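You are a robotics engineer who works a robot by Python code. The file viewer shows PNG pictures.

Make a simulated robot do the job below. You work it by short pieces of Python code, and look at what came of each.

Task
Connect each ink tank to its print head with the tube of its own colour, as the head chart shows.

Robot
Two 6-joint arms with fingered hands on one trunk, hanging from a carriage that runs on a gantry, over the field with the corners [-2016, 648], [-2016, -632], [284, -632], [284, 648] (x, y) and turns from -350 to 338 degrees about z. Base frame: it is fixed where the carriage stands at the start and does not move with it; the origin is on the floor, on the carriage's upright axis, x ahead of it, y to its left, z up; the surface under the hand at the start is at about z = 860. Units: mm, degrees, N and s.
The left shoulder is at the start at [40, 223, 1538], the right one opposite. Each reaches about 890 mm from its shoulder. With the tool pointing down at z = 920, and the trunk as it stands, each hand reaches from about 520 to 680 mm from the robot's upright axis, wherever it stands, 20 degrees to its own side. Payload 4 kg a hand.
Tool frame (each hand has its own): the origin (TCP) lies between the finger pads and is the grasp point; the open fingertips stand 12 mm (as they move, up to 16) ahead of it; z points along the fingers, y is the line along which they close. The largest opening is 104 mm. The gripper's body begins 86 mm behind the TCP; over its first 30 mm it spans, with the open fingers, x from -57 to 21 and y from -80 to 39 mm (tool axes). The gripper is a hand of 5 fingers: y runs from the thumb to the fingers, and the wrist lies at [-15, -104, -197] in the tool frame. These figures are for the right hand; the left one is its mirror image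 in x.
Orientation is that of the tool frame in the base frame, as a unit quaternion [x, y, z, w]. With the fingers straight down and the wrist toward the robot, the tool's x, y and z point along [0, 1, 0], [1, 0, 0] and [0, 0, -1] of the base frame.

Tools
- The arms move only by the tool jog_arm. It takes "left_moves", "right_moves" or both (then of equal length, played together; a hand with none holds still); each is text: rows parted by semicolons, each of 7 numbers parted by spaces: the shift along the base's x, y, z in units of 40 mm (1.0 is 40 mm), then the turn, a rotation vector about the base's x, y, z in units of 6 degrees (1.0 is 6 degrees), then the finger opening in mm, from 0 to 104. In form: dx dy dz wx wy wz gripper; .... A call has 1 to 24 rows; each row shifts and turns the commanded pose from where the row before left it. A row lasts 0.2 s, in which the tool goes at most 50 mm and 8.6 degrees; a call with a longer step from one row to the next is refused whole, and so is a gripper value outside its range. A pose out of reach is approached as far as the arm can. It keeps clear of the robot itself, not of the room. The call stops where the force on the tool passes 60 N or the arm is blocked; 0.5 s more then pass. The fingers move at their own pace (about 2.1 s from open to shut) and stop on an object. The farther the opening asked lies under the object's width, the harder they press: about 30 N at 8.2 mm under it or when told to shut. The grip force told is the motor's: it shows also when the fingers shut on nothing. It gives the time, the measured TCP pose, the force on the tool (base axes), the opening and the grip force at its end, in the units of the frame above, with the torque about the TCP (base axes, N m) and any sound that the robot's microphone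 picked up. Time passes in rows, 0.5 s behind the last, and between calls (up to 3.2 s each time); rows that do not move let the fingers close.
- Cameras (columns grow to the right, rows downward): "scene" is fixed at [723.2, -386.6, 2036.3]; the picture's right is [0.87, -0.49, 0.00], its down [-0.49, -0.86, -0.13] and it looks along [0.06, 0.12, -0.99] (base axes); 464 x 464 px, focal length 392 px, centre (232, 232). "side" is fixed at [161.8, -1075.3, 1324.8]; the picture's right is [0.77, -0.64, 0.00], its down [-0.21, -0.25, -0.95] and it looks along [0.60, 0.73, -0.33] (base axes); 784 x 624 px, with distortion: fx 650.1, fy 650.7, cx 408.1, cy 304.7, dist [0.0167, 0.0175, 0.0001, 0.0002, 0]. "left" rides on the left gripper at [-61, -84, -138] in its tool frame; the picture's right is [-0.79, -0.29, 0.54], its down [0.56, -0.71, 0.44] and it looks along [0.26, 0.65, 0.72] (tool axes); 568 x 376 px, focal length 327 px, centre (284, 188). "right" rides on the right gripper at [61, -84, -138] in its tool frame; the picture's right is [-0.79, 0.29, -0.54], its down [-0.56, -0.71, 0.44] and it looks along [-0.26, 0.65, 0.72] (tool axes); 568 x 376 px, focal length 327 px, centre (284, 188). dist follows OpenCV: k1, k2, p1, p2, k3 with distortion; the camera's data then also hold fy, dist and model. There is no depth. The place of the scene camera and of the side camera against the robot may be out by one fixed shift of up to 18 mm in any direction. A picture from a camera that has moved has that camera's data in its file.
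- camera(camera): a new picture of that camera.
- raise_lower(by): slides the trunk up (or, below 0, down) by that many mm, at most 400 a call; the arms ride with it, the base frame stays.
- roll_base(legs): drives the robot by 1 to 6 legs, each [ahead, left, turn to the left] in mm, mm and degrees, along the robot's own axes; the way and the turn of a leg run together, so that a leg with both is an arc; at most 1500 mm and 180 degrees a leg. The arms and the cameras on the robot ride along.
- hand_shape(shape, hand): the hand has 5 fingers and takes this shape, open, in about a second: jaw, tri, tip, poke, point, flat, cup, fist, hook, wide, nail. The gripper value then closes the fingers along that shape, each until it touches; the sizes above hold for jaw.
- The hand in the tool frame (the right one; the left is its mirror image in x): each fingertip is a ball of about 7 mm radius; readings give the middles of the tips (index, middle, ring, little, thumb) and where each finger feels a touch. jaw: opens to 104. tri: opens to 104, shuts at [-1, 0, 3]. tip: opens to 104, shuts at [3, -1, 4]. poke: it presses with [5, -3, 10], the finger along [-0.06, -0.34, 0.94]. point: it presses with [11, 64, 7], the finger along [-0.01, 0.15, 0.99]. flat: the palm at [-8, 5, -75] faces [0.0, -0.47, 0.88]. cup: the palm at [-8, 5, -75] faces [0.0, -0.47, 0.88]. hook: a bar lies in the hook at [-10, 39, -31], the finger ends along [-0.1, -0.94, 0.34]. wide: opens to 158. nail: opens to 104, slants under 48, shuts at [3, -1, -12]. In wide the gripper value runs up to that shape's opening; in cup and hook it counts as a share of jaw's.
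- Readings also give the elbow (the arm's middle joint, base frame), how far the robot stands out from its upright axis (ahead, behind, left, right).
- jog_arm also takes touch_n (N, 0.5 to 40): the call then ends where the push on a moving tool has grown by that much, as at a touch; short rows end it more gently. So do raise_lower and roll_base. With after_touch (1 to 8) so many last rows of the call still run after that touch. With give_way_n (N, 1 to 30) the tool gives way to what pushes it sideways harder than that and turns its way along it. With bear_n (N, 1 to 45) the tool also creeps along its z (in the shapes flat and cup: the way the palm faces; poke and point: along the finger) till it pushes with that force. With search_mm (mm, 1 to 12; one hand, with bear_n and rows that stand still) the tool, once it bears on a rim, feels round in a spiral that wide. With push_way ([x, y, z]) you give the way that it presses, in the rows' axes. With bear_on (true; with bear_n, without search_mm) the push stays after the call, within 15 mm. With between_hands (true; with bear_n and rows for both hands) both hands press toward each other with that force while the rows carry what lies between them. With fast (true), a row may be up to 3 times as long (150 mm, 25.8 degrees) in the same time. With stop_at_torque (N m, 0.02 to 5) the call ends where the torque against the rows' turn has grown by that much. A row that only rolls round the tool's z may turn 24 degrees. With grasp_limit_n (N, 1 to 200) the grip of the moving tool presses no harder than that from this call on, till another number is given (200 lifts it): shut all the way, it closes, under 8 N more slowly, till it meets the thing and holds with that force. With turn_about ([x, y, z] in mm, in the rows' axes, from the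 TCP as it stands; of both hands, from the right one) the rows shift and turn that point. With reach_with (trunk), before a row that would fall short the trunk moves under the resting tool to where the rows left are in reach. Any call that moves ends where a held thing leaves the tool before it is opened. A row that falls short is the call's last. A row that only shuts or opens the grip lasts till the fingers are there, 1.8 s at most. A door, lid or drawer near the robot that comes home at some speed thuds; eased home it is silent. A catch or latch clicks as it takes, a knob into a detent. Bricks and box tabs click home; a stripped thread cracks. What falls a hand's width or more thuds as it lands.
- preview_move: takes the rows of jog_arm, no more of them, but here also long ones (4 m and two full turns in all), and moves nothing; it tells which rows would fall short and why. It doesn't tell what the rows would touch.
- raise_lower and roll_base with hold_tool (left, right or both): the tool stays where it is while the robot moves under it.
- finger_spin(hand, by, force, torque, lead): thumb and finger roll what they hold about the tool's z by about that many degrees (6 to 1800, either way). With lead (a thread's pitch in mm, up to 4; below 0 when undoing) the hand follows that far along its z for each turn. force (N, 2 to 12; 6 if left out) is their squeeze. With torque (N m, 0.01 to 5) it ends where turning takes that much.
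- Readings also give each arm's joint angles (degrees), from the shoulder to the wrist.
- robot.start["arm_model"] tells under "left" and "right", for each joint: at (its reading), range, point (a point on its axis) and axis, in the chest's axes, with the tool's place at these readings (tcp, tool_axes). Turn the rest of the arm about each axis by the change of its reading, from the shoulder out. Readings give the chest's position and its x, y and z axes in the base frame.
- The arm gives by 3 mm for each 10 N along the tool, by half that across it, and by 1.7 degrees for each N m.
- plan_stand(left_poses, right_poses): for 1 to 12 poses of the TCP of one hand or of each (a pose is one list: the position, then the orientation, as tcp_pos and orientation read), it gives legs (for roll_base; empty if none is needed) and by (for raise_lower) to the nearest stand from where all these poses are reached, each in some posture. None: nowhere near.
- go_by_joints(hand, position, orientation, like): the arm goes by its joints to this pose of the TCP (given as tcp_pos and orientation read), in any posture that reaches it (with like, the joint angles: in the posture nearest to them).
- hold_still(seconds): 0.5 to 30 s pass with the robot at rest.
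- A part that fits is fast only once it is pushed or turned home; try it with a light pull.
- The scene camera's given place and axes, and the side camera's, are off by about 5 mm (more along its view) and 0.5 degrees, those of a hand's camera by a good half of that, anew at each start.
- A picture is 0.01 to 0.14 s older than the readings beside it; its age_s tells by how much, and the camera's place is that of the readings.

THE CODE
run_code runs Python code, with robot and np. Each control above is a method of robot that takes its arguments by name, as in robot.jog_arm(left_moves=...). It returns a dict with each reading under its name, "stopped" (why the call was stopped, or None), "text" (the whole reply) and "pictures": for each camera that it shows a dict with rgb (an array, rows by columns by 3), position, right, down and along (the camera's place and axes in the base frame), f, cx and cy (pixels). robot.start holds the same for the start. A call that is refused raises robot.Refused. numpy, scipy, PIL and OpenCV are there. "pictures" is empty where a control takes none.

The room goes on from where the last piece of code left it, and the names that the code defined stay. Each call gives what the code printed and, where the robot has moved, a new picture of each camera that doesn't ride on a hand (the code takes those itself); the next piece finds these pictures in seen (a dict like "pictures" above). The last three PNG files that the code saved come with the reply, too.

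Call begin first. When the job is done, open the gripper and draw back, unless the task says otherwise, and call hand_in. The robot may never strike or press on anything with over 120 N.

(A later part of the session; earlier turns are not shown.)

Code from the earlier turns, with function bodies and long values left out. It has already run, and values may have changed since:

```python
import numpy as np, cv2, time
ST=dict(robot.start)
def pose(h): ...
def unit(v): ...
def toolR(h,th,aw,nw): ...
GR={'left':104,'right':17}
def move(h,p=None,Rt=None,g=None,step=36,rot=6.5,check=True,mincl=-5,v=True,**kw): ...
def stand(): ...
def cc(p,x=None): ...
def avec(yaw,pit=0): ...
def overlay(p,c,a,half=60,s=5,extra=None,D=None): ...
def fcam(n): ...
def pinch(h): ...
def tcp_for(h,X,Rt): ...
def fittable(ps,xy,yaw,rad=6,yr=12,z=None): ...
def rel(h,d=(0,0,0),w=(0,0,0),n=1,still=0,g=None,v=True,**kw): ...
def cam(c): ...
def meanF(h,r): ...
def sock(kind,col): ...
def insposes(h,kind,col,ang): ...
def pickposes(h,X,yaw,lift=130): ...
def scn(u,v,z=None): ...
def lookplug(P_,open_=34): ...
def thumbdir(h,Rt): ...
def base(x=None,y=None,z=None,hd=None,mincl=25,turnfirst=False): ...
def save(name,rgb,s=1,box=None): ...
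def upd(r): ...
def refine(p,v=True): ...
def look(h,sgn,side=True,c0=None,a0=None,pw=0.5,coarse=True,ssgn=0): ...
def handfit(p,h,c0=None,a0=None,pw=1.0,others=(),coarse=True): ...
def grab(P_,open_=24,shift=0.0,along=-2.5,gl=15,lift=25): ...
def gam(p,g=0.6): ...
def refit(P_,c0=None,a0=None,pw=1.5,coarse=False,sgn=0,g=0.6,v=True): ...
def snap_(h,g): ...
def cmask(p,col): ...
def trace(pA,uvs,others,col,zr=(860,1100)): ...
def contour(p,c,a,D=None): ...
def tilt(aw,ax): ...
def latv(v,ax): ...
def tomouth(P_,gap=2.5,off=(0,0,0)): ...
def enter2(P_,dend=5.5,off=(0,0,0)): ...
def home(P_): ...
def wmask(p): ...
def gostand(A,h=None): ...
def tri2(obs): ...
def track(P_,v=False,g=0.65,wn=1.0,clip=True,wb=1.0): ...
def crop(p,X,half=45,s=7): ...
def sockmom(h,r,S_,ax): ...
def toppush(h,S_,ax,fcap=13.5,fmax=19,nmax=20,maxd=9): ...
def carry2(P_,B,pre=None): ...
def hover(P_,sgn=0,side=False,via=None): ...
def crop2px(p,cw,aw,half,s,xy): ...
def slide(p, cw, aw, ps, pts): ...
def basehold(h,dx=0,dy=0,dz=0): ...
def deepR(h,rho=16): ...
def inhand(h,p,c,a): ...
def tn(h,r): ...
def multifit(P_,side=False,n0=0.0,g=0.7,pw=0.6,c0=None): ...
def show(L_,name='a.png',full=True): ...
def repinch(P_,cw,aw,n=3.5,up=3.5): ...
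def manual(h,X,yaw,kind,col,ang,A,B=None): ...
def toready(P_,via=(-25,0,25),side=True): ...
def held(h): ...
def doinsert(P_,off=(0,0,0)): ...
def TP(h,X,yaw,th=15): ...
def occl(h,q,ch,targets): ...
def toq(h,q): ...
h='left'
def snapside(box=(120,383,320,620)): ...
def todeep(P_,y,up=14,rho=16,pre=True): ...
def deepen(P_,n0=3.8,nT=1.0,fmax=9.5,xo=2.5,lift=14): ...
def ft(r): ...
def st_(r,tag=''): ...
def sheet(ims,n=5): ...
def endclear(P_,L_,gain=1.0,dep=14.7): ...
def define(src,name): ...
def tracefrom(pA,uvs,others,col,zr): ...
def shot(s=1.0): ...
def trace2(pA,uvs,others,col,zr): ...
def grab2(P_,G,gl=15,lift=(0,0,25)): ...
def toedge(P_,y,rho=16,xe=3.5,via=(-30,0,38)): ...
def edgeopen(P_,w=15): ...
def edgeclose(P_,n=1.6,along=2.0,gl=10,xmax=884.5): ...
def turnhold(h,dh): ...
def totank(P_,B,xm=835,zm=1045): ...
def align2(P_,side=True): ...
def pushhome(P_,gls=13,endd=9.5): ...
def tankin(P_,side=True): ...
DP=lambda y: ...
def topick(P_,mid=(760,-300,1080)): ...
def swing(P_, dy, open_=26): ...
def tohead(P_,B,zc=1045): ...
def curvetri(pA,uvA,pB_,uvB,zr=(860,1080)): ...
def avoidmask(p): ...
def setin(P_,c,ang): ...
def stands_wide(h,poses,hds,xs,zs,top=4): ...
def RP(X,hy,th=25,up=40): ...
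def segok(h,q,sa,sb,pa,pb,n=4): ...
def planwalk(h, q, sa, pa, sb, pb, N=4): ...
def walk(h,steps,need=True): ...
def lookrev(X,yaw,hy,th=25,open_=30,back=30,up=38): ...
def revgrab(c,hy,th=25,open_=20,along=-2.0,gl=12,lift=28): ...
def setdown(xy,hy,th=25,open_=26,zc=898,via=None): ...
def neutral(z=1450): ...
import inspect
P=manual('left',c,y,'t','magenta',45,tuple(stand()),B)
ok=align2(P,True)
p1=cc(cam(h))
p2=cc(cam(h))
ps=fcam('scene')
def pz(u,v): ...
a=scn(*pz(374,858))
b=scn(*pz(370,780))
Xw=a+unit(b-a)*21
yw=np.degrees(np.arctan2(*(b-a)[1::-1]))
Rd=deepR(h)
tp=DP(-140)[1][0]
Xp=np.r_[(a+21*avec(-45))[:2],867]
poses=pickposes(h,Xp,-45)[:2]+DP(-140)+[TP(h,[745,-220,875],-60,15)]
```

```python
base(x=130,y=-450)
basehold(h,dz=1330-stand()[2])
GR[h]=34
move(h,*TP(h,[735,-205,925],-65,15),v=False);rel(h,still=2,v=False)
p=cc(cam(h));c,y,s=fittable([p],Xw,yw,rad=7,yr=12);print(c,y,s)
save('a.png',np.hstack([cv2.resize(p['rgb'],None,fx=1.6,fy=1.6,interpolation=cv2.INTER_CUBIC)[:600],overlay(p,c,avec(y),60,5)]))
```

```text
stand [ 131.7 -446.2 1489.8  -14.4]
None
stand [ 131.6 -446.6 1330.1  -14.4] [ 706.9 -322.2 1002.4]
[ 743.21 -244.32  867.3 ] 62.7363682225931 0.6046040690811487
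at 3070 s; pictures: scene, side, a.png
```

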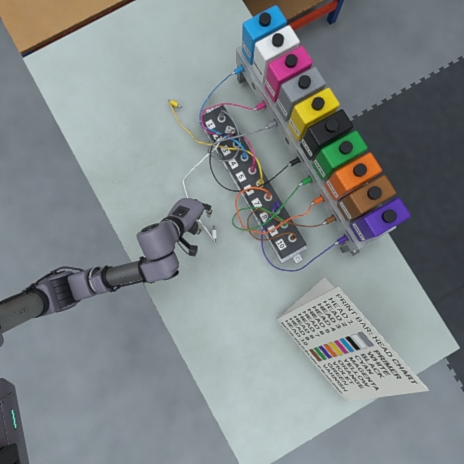

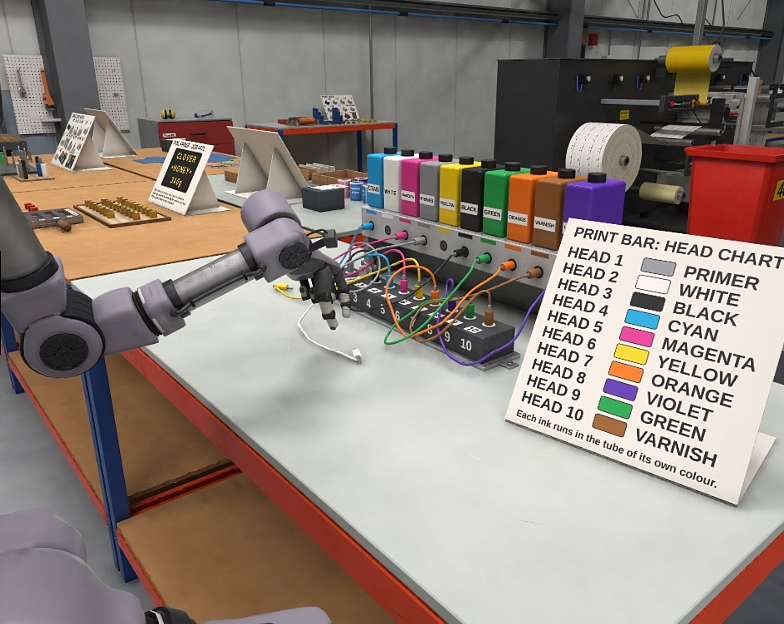

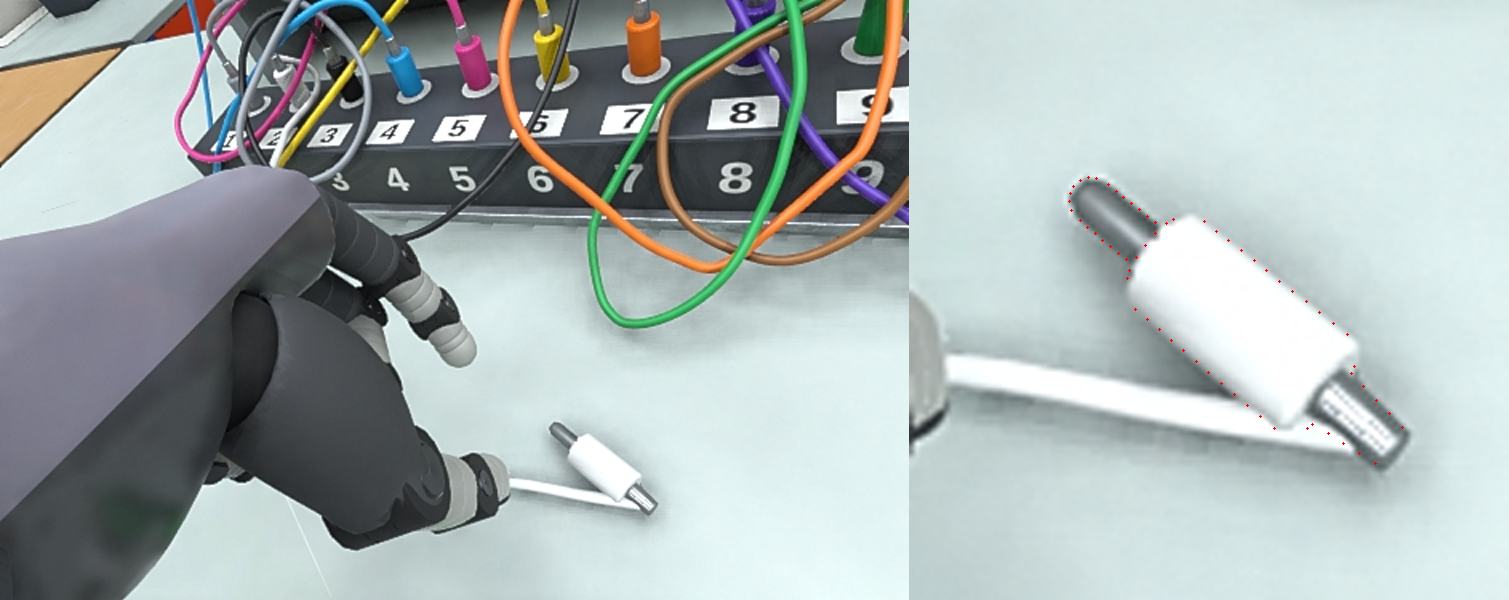

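```python
src_=inspect.getsource(sweep).replace("zf=869.2,th=15):","zf=869.2,th=15,roll=0):").replace("Rt=toolR(h,th,avec(hy),[0,0,-1])","Rt=toolR(h,th,avec(hy),[0,0,-1]);Rt=toolR(h,th,avec(hy),np.array([0,0,-1.])+thumbdir(h,Rt)*np.tan(np.radians(roll)))")
define(src_,'sweep')
fo=np.array(ST[h+'_fingertips'],float)
for roll in (-20,20):
    Rt=toolR(h,15,avec(-65),[0,0,-1]);Rt=toolR(h,15,avec(-65),np.array([0,0,-1.])+thumbdir(h,Rt)*np.tan(np.radians(roll)));z=((fo-fo[0])@Rt.T)[:,2];print(roll,z)
    if z[4]>5: rl=roll
cw_,yw=c.copy(),y
c,y=sweep(cw_,yw,-55,0,-65,rad=42,off=17,roll=rl)
```

```text
-20 [  0.    30.95  30.73  31.04 -18.39]
20 [ 0.   54.44 59.41 64.79 15.51]
{'ok': True, 'm': 15, 'cl': 31, 'sm': 92, 'j2': 2, 'q': array([ 22.,   2.,  85.,  -8., -90.,  57.])}
left p [ 718.3 -229.   925.7] F [-0.2, 0.1, -0.5] w 32.5 gf 0.0 q [  18.   13.   99.    2. -100.   58.] | stop: None []
down [ 739.72 -220.35  870.43] [0.52 0.18 2.37] [[-2.8, 24.7, 12.9], None, None, None, None]
None
plug [ 745.05 -280.86  867.3 ] -54.00676037864534 0.5510096530960121
at 3087 s; pictures: scene, side, a.png
```

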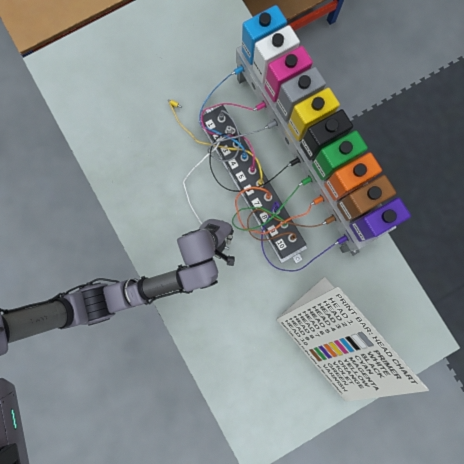

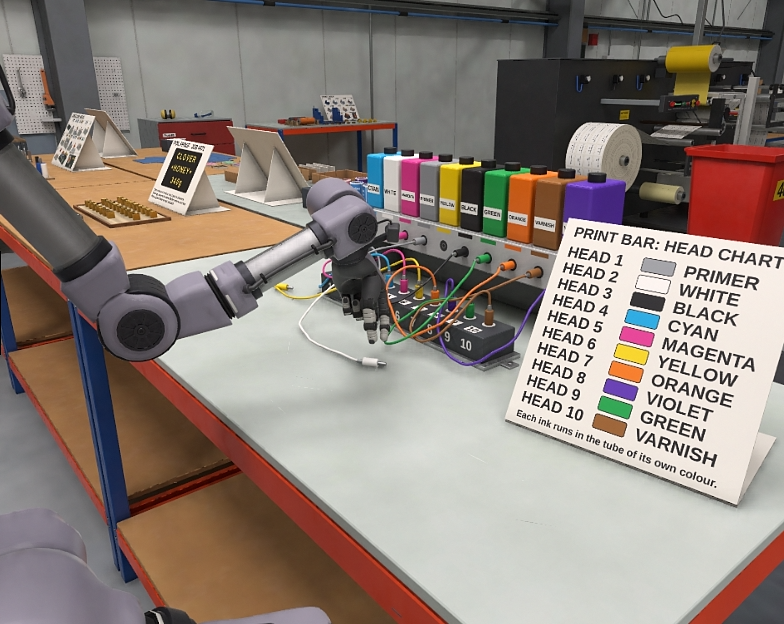

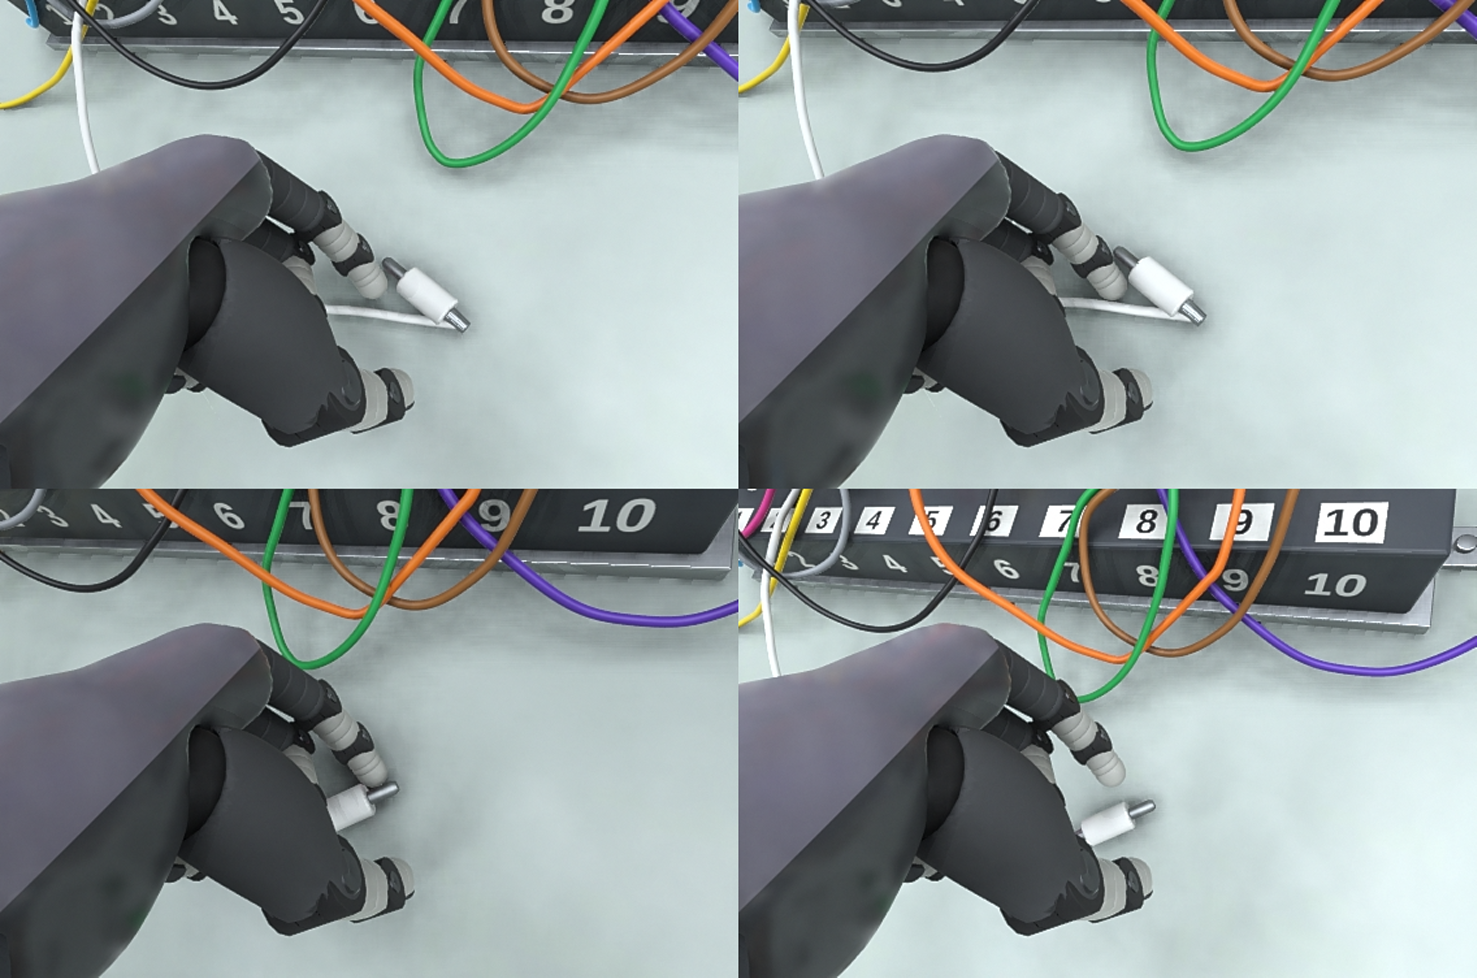

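```python
B=(275,54-146,1490,-15)
P=manual('left',c,y,'t','white',45,tuple(stand()),B)
if P:
    s=lookplug(P)
    if s>0.35: ok=grab(P);print(ok,tn(h,ST),ft(ST))
```

```text
pick 61.4 [  4.   2.  97. -17. -62.  80.] ins 58.1 [ 40.   5.  44.   3. -66. 135.] {'table': (117, 17), 'bar': (65, 17), 'rack': (23, 19), 'tanks': (11, 18), 'cam': (1093, 1), 'bench2': (456, 15), 'chart': (520, 10)}
left p [ 720.1 -247.7  996.9] F [0.1, -0.6, 0.8] w 32.5 gf 0.0 q [  7.   9. 118.  -9. -86.  77.] | stop: None []
plug [ 743.93 -280.1   867.3 ] -54.1 0.6
touch at [ 0.16 -1.42  0.12] [-0.21  0.07  1.89] [[-3.0, 19.2, 12.2], None, None, None, [6.5, -21.5, 11.3]]
left p [ 741.1 -276.4  872. ] F [-0.46, -1.37, 3.74] w 9.3 gf 14.7 q [  4.   2.  97. -16. -62.  80.] | stop: None ['left_touch: [[-4.1, 6.4, 5.1], -, -, -, [1.2, -9.1, 6.3]]']
left p [ 740.2 -277.6  894.3] F [0.1, 0.02, 0.12] w 10.4 gf 6.6 q [  5.   2. 100. -16. -66.  79.] | stop: None ['left_touch: [[-3.8, 5.8, 4.4], -, -, -, [-1.1, -6.0, 4.6]]']
[-5.4, 9.3, 4.4] [0.2, -13.0, 2.8] []
handfit c(a,b,n)=[ 0.63 -1.48  3.56] ang(b,n)=[0.91 0.57] tip=[28.33 -1.04  3.83] s=0.298
True [1.4, 2.2] [ -0.3 -10.6   0.8  -0.5  12.5   0.9]
at 3104 s; pictures: scene, side, a.png, c.png
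```

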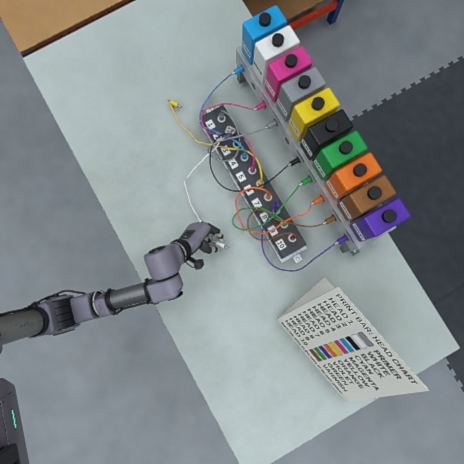

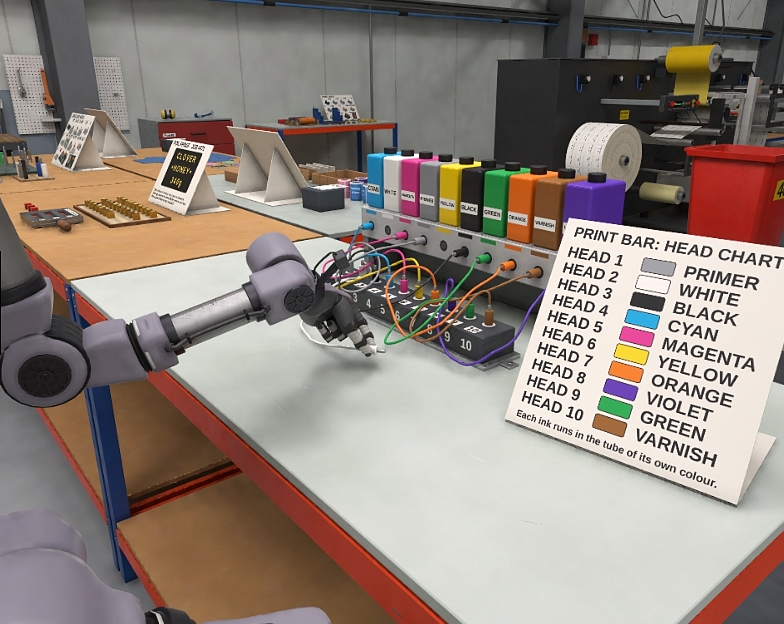

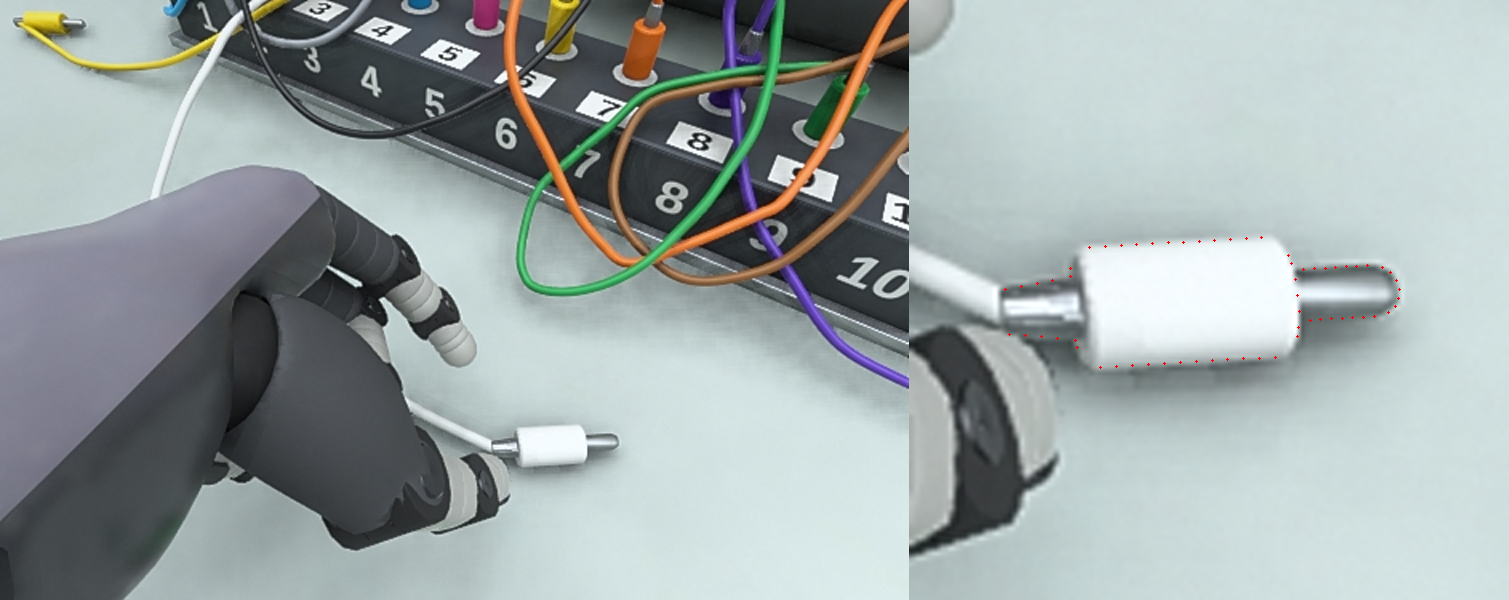

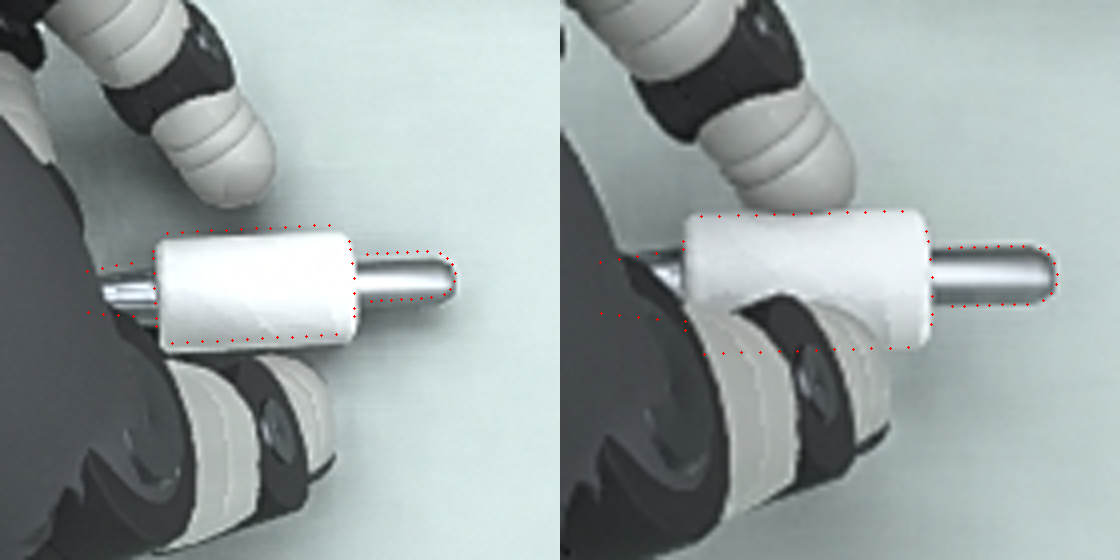

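```python
ims=[]
for X,yw,th in [([740,-215,950],-70,25),([800,-135,980],-85,35)]:
    move(h,*TP(h,X,yw,th),step=16,rot=5,v=False);shot(1.4);print(held(h),tn(h,ST),meanF(h,ST))
    if not held(h): break
save('b.png',np.hstack(ims))
if held(h):
    toedge(P,-132,xe=3.0,via=(-22,3,38))
    save('a.png',np.hstack([cv2.resize(q['rgb'],None,fx=1.4,fy=1.4,interpolation=cv2.INTER_CUBIC) for q in P['ims']]))
```

```text
True [1.2, 2.6] [ 0.1  0.  -0.5]
True [2.1, 2.4] [ 0.3  0.8 -1.2]
left p [ 860.2 -123.7  964.8] F [-0.3, 0.7, 0.1] w 7.5 gf 6.9 q [ 17.  39.  80.  54. -41.  25.] | stop: None ['left_touch: [[-3.8, 6.4, 5.2], -, -, -, [-0.7, -6.9, 5.5]]']
contact [ 882.39 -128.65  925.88] n 3.4 [-0.01 -0.23  2.  ] [0.9, 1.8] 10.8
at 3117 s; pictures: scene, side, b.png, a.png
```

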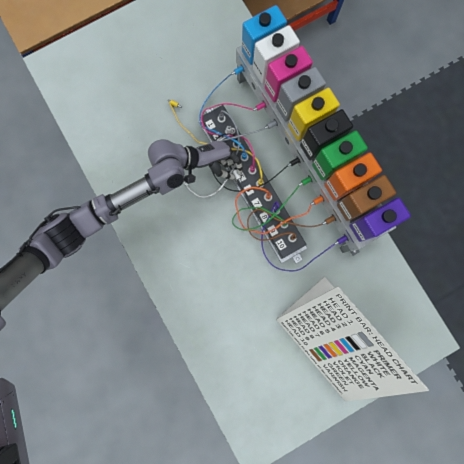

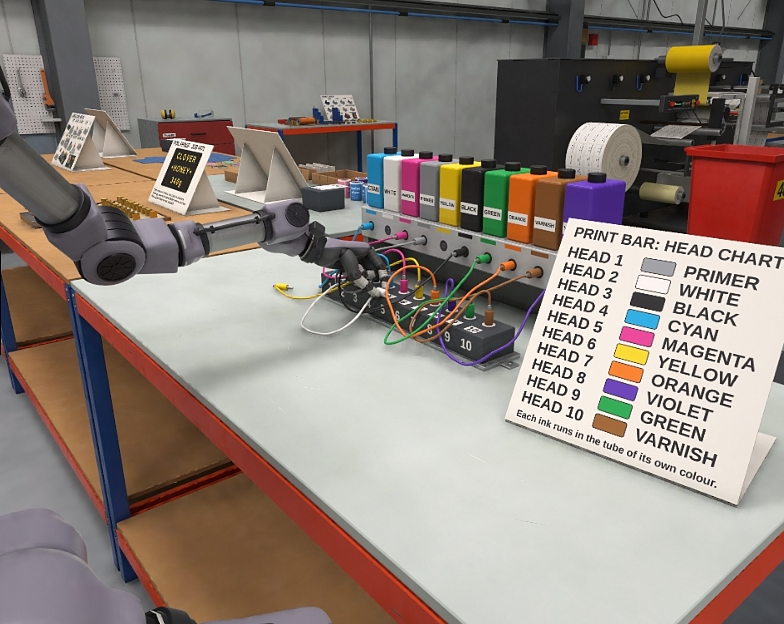

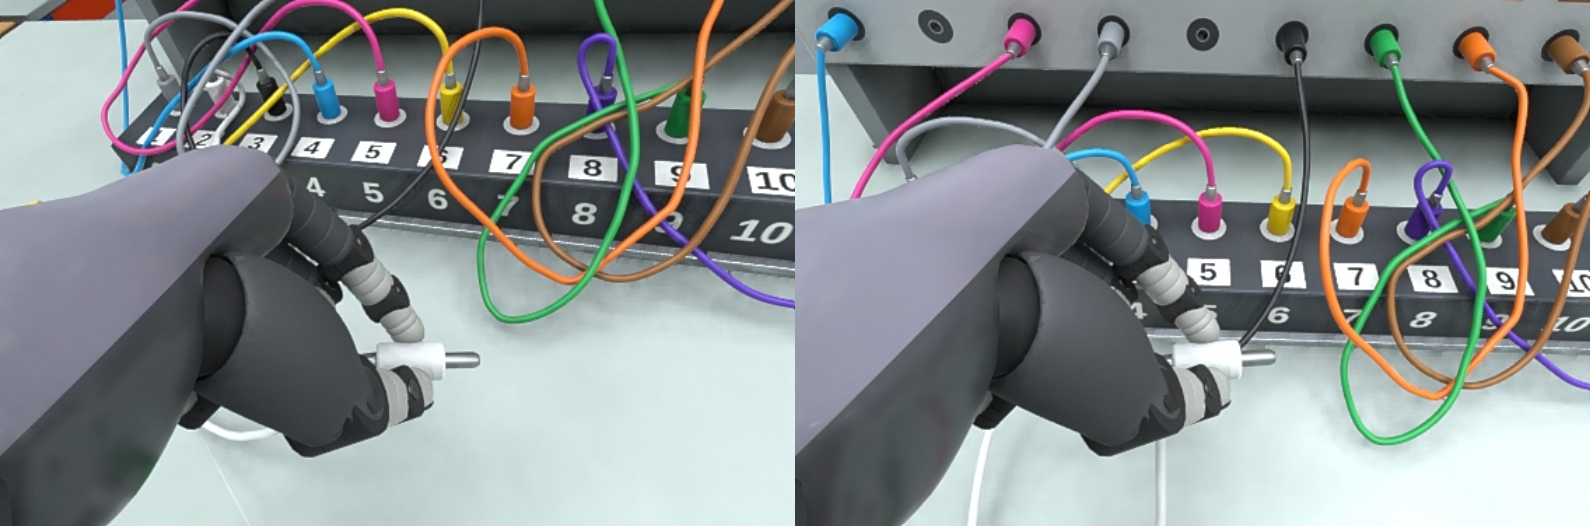

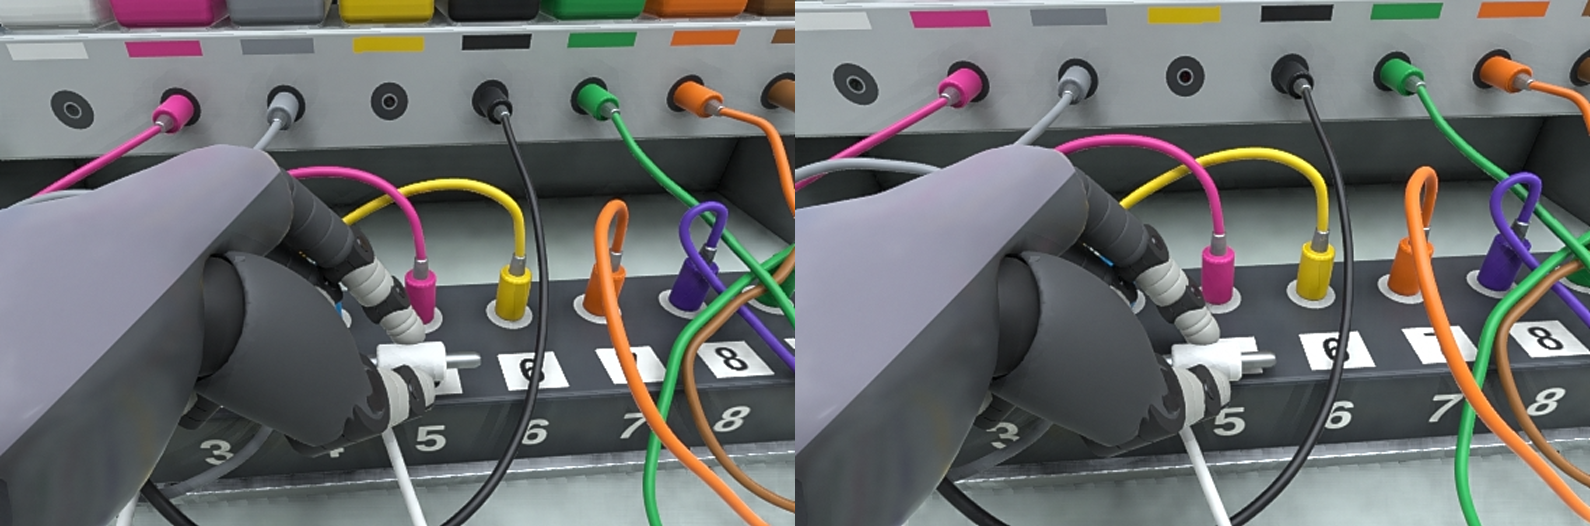

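```python
c,y,s=edgeopen(P)
p=P['ims'][-1];P0=p['tp']+p['tR']@pinch(h)
c2,y2,s2=fittable([gam(p,.8)],[884.5,P0[1]-0.5],-91.4,rad=1.2,yr=5,z=922.65);print(c2,y2,s2)
save('a.png',np.hstack([overlay(p,c,avec(y),50,6),overlay(p,c2,avec(y2),50,6)]))
```

```text
plug [ 884.   -129.36  922.65] -89.6 0.32 pinch [ 881.93 -128.68  925.32]
[ 884.   -129.36  922.65] -89.59558694648638 0.3212632620739882
at 3119 s; pictures: scene, side, a.png
```

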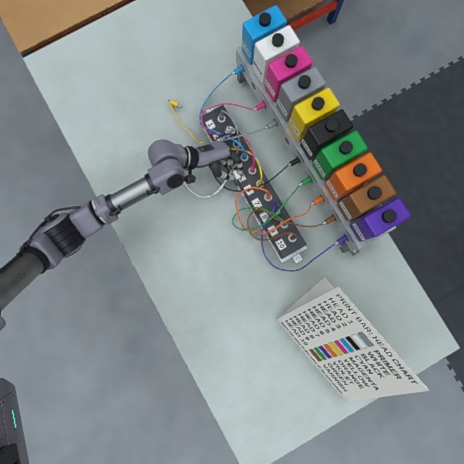

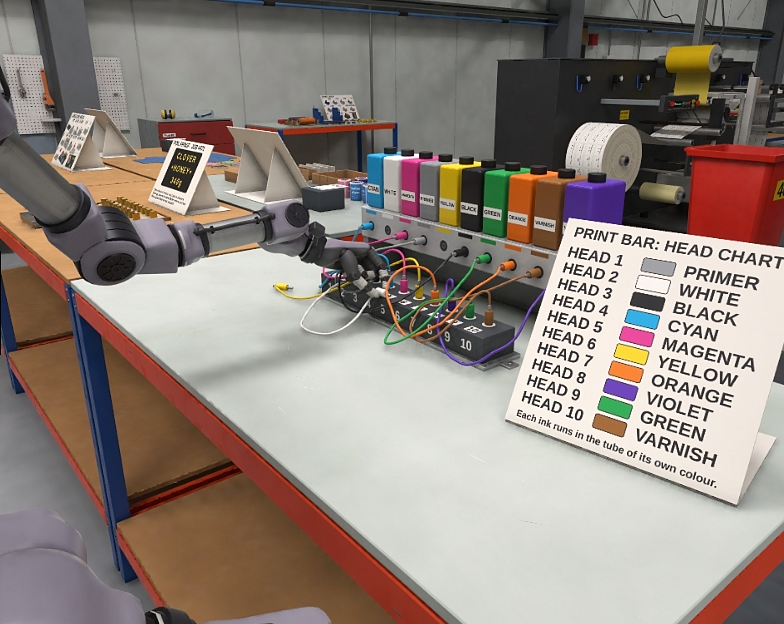

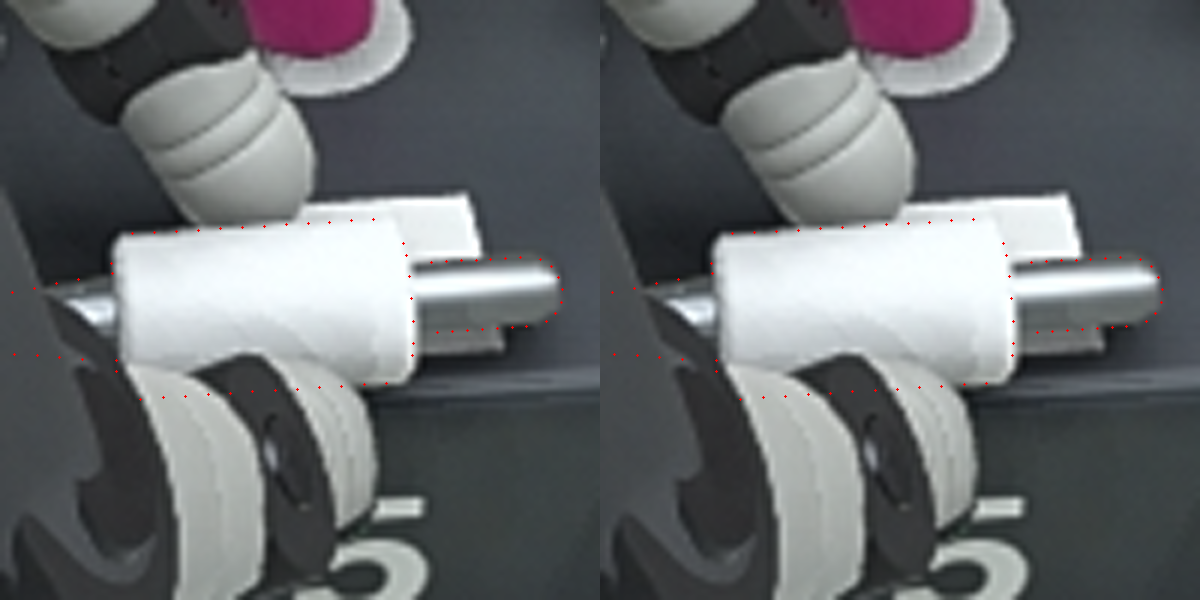

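```python
P['ec'],P['ey']=c2,y2;ok=edgeclose(P,n=1.3,along=1.5,xmax=883);print(ok)
if ok:
    p0=pose(h)[0];rel(h,(835-p0[0],0,1005-p0[2]),n=5,v=False)
    basehold(h,dy=-290-stand()[1]);print(held(h),tn(h,ST))
```

```text
at [0.16 0.19 0.32] [ 0.33 -0.29  1.13]
left p [ 861.8 -125.1  957.1] F [-0.61, 0.05, 0.23] w 14.0 gf 4.2 q [ 17.  38.  79.  54. -40.  23.] | stop: None ['left_touch: [[-4.5, 6.9, 3.6], -, -, -, [-0.2, -6.3, 4.8]]']
[0.4, 2.8] [  0.5 -13.4   0.8  -1.4  11.7  -0.5]
True
None
stand [ 129.4 -289.9 1330.7  -14.7] [ 835.3 -124.5 1005.9]
True [0.6, 3.1]
at 3130 s; pictures: scene, side, b.png
```

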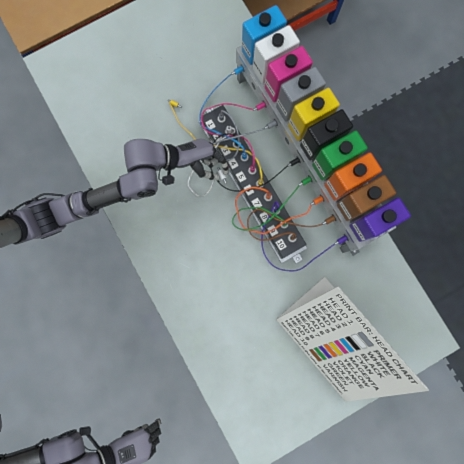

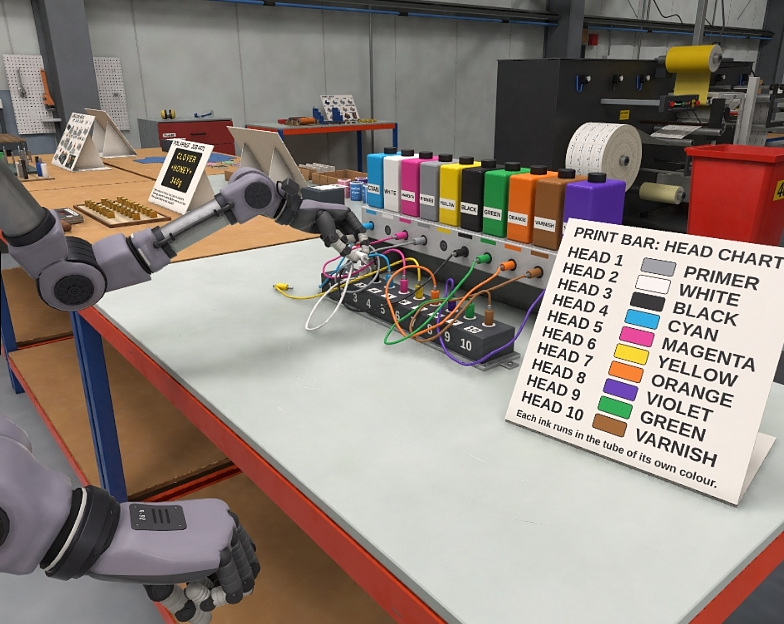

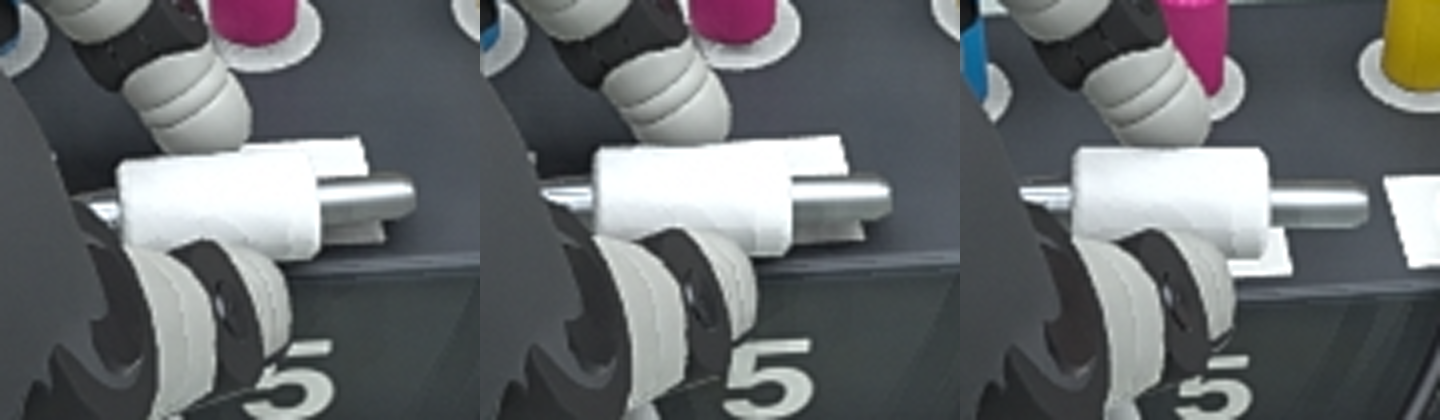

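```python
L_=multifit(P,side=True,n0=3.0);show(L_)
for i in range(3):
    r=rel(h,still=1,v=False);print(tn(h,r),ft(r),r[h+'_grip_width'],r[h+'_grip_force'])
```

```text
alts(n,tilt,s) [(np.float64(6.0), np.float64(-13.1), np.float64(0.637)), (np.float64(5.4), np.float64(-9.5), np.float64(0.633)), (np.float64(5.0), np.float64(-8.2), np.float64(0.63)), (np.float64(4.7), np.float64(-18.4), np.float64(0.628))]
inhand [ 0.65 -4.61  6.  ] [ 11.53 -12.52]
[1.1, 3.5] [  0.5 -13.4   0.8  -1.4  11.7  -0.5] 14.0 4.7
[0.8, 2.6] [  0.5 -13.4   0.8  -1.4  11.7  -0.5] 14.0 4.4
[0.4, 3.2] [  0.5 -13.4   0.8  -1.4  11.7  -0.5] 14.0 4.8
at 3132 s; pictures: scene, side, a.png
```

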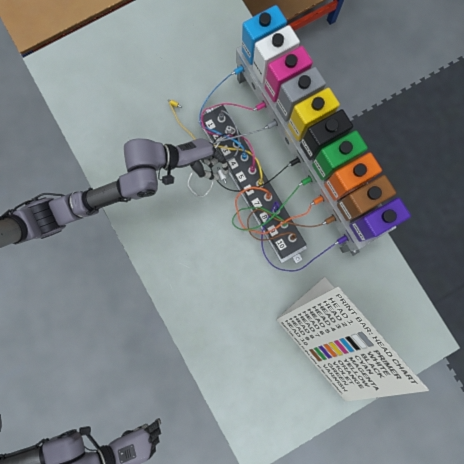

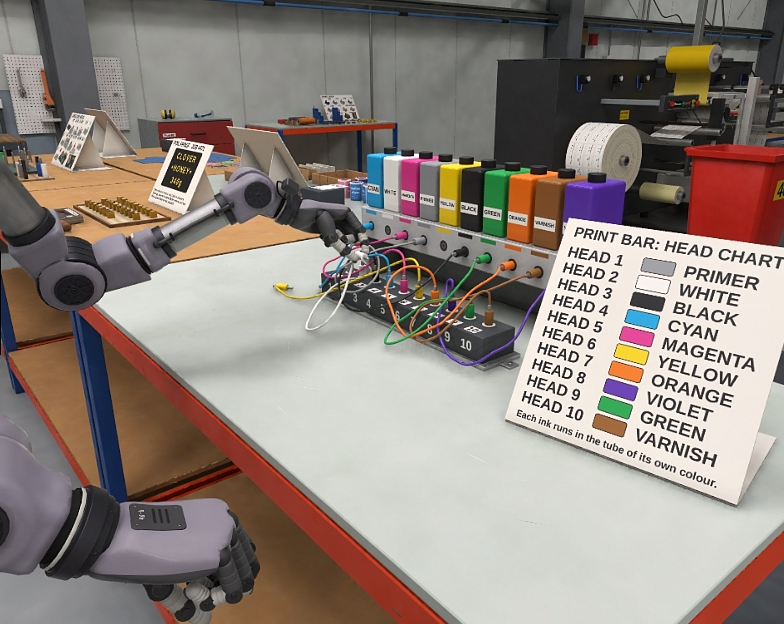

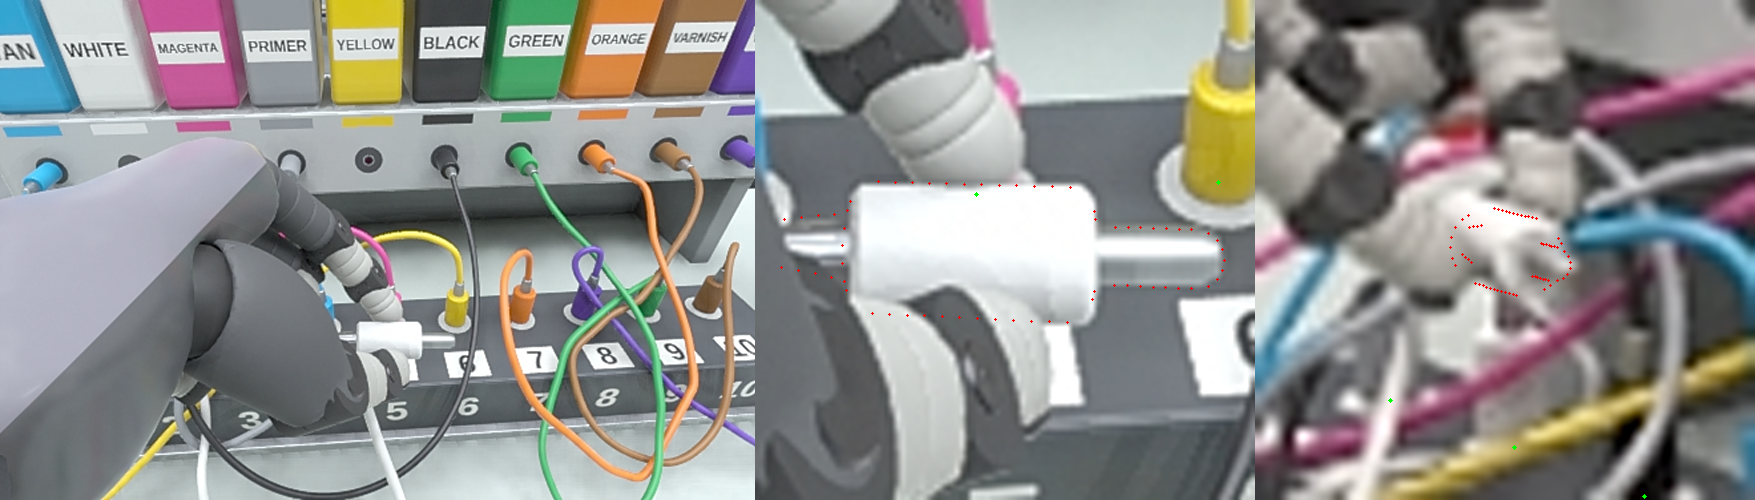

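```python
ims=[cc(cam(h))]
for gl in (7,9.5):
    r=rel(h,still=2,v=False,grasp_limit_n=gl);print(tn(h,r),ft(r),r[h+'_grip_width'],r[h+'_grip_force']);ims.append(cc(cam(h)))
r=rel(h,still=2,v=False);print(tn(h,r),ft(r),r[h+'_grip_width'],r[h+'_grip_force'])
save('b.png',np.hstack([cv2.resize(q['rgb'][205:310,240:360],None,fx=4,fy=4,interpolation=cv2.INTER_CUBIC) for q in ims]))
```

```text
[1.0, 3.3] [  0.5 -13.4   0.8  -0.7  12.4   0.4] 14.6 3.4
[1.2, 3.2] [  0.5 -13.4   0.8  -2.1  12.3   0.3] 12.2 4.2
[2.0, 3.2] [  0.5 -13.4   0.8  -2.1  12.3   0.3] 11.6 4.6
at 3134 s; pictures: scene, side, b.png
```

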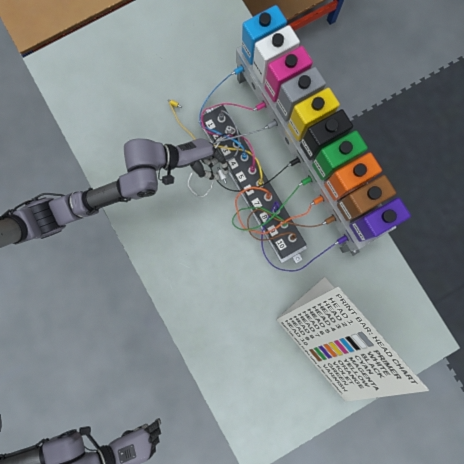

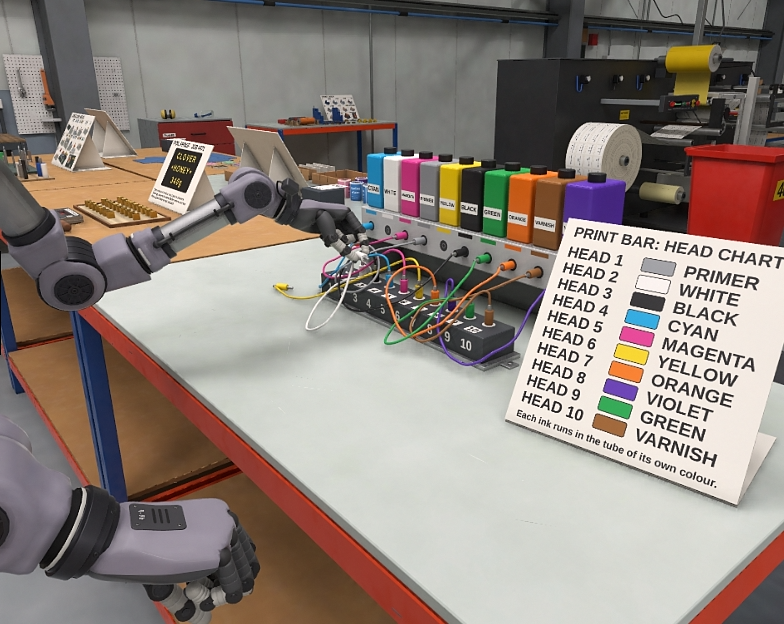

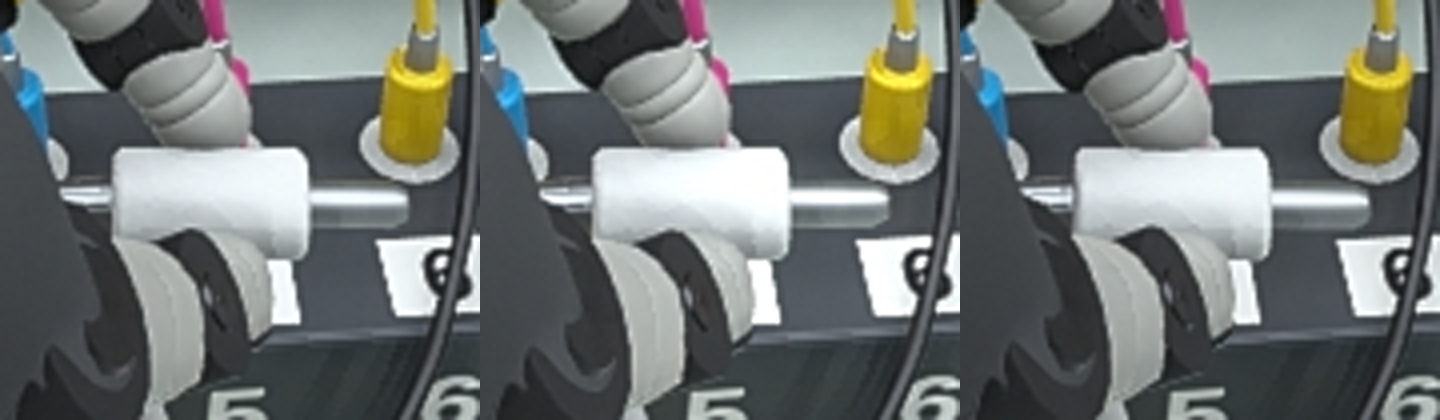

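```python
toedge(P,-132,xe=3.0,via=(-22,3,38))
c,y,s=edgeopen(P)
p=P['ims'][-1];P0=p['tp']+p['tR']@pinch(h)
c2,y2,s2=fittable([gam(p,.8)],[884.5,P0[1]-0.5],-91.4,rad=1.2,yr=5,z=922.65);print(c2,y2,s2)
save('a.png',np.hstack([overlay(p,c,avec(y),50,6),overlay(p,c2,avec(y2),50,6)]))
```

```text
left p [ 859.6 -123.   965.7] F [-1.4, 0.3, -1.0] w 11.6 gf 4.1 q [ 20.  17.  88.  25. -48.  35.] | stop: None ['left_touch: [[-4.5, 7.2, 4.6], -, -, -, [-0.3, -7.2, 5.3]]']
contact [ 882.93 -129.86  925.38] n 2.8 [-0.42 -0.16  1.28] [1.6, 2.4] 11.3
plug [ 886.2  -130.3   922.65] -92.7 0.35 pinch [ 882.66 -129.76  924.82]
[ 886.19 -130.28  922.65] -92.70918578794168 0.3476263988889449
at 3144 s; pictures: scene, side, a.png
```

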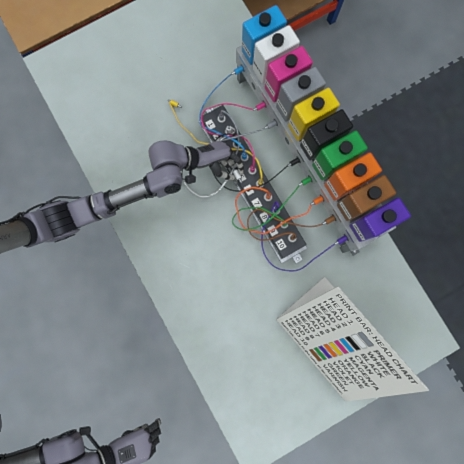

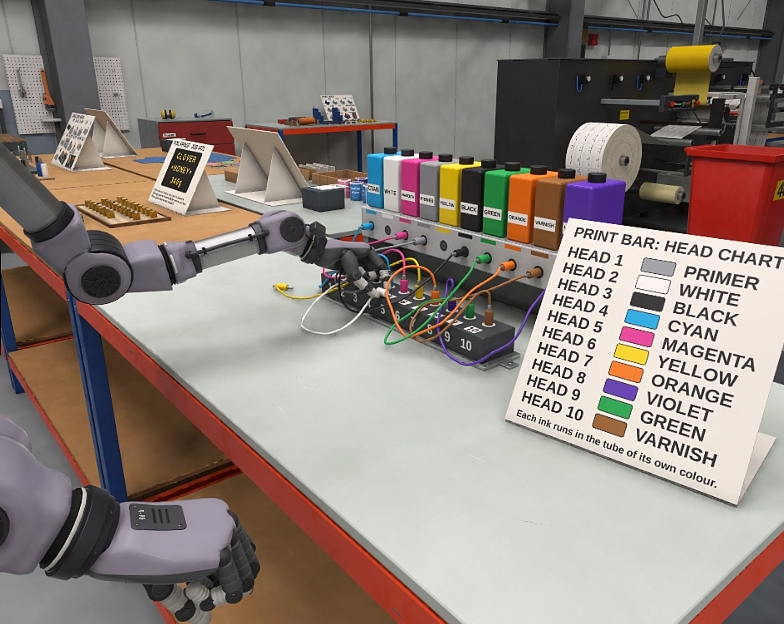

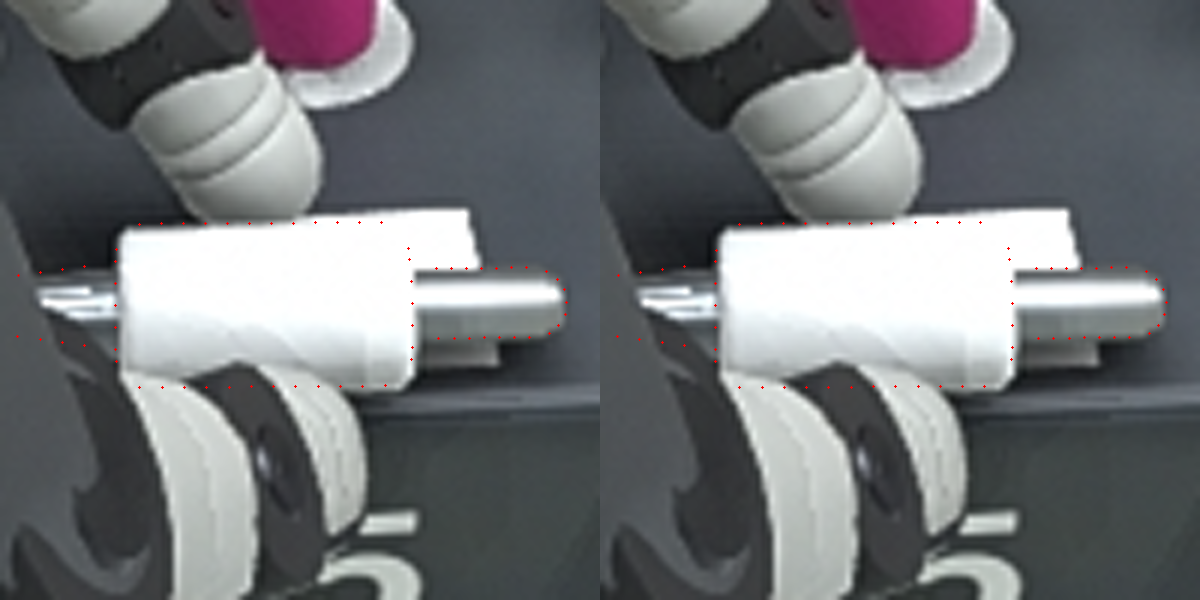

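```python
src_=inspect.getsource(edgeclose).replace("r=rel(h,still=2,v=False);ims.append(cc(cam(h)))","r=rel(h,still=2,v=False);ims.append(cc(cam(h)));print('shut',tn(h,r),ft(r),r[h+'_grip_width'],r[h+'_grip_force'],meanF(h,r))",1).replace("if meanF(h,r)[2]>1.5: break","if meanF(h,r)[2]>2.2: break")
define(src_,'edgeclose')
P['ec'],P['ey']=c2,y2;ok=edgeclose(P,n=0.0,along=1.0,xmax=882.3);print(ok)
```

```text
at [-0.48 -0.13  0.18] [0.36 0.16 0.31]
shut [0.4, 1.8] [ -0.1 -11.7   0.6  -1.7  11.4   1.4] 7.6 9.8 [-0.03 -0.44  1.36]
left p [ 860.1 -125.2  958.6] F [-0.11, -0.31, -0.06] w 7.6 gf 9.8 q [ 20.  17.  86.  25. -47.  35.] | stop: None ['left_touch: [[-5.3, 6.6, 3.8], -, -, -, [-0.1, -6.5, 3.6]]']
[0.1, 1.9] [ -0.1 -11.7   0.6  -1.7  11.4   1.4]
True
at 3151 s; pictures: scene, side, b.png
```

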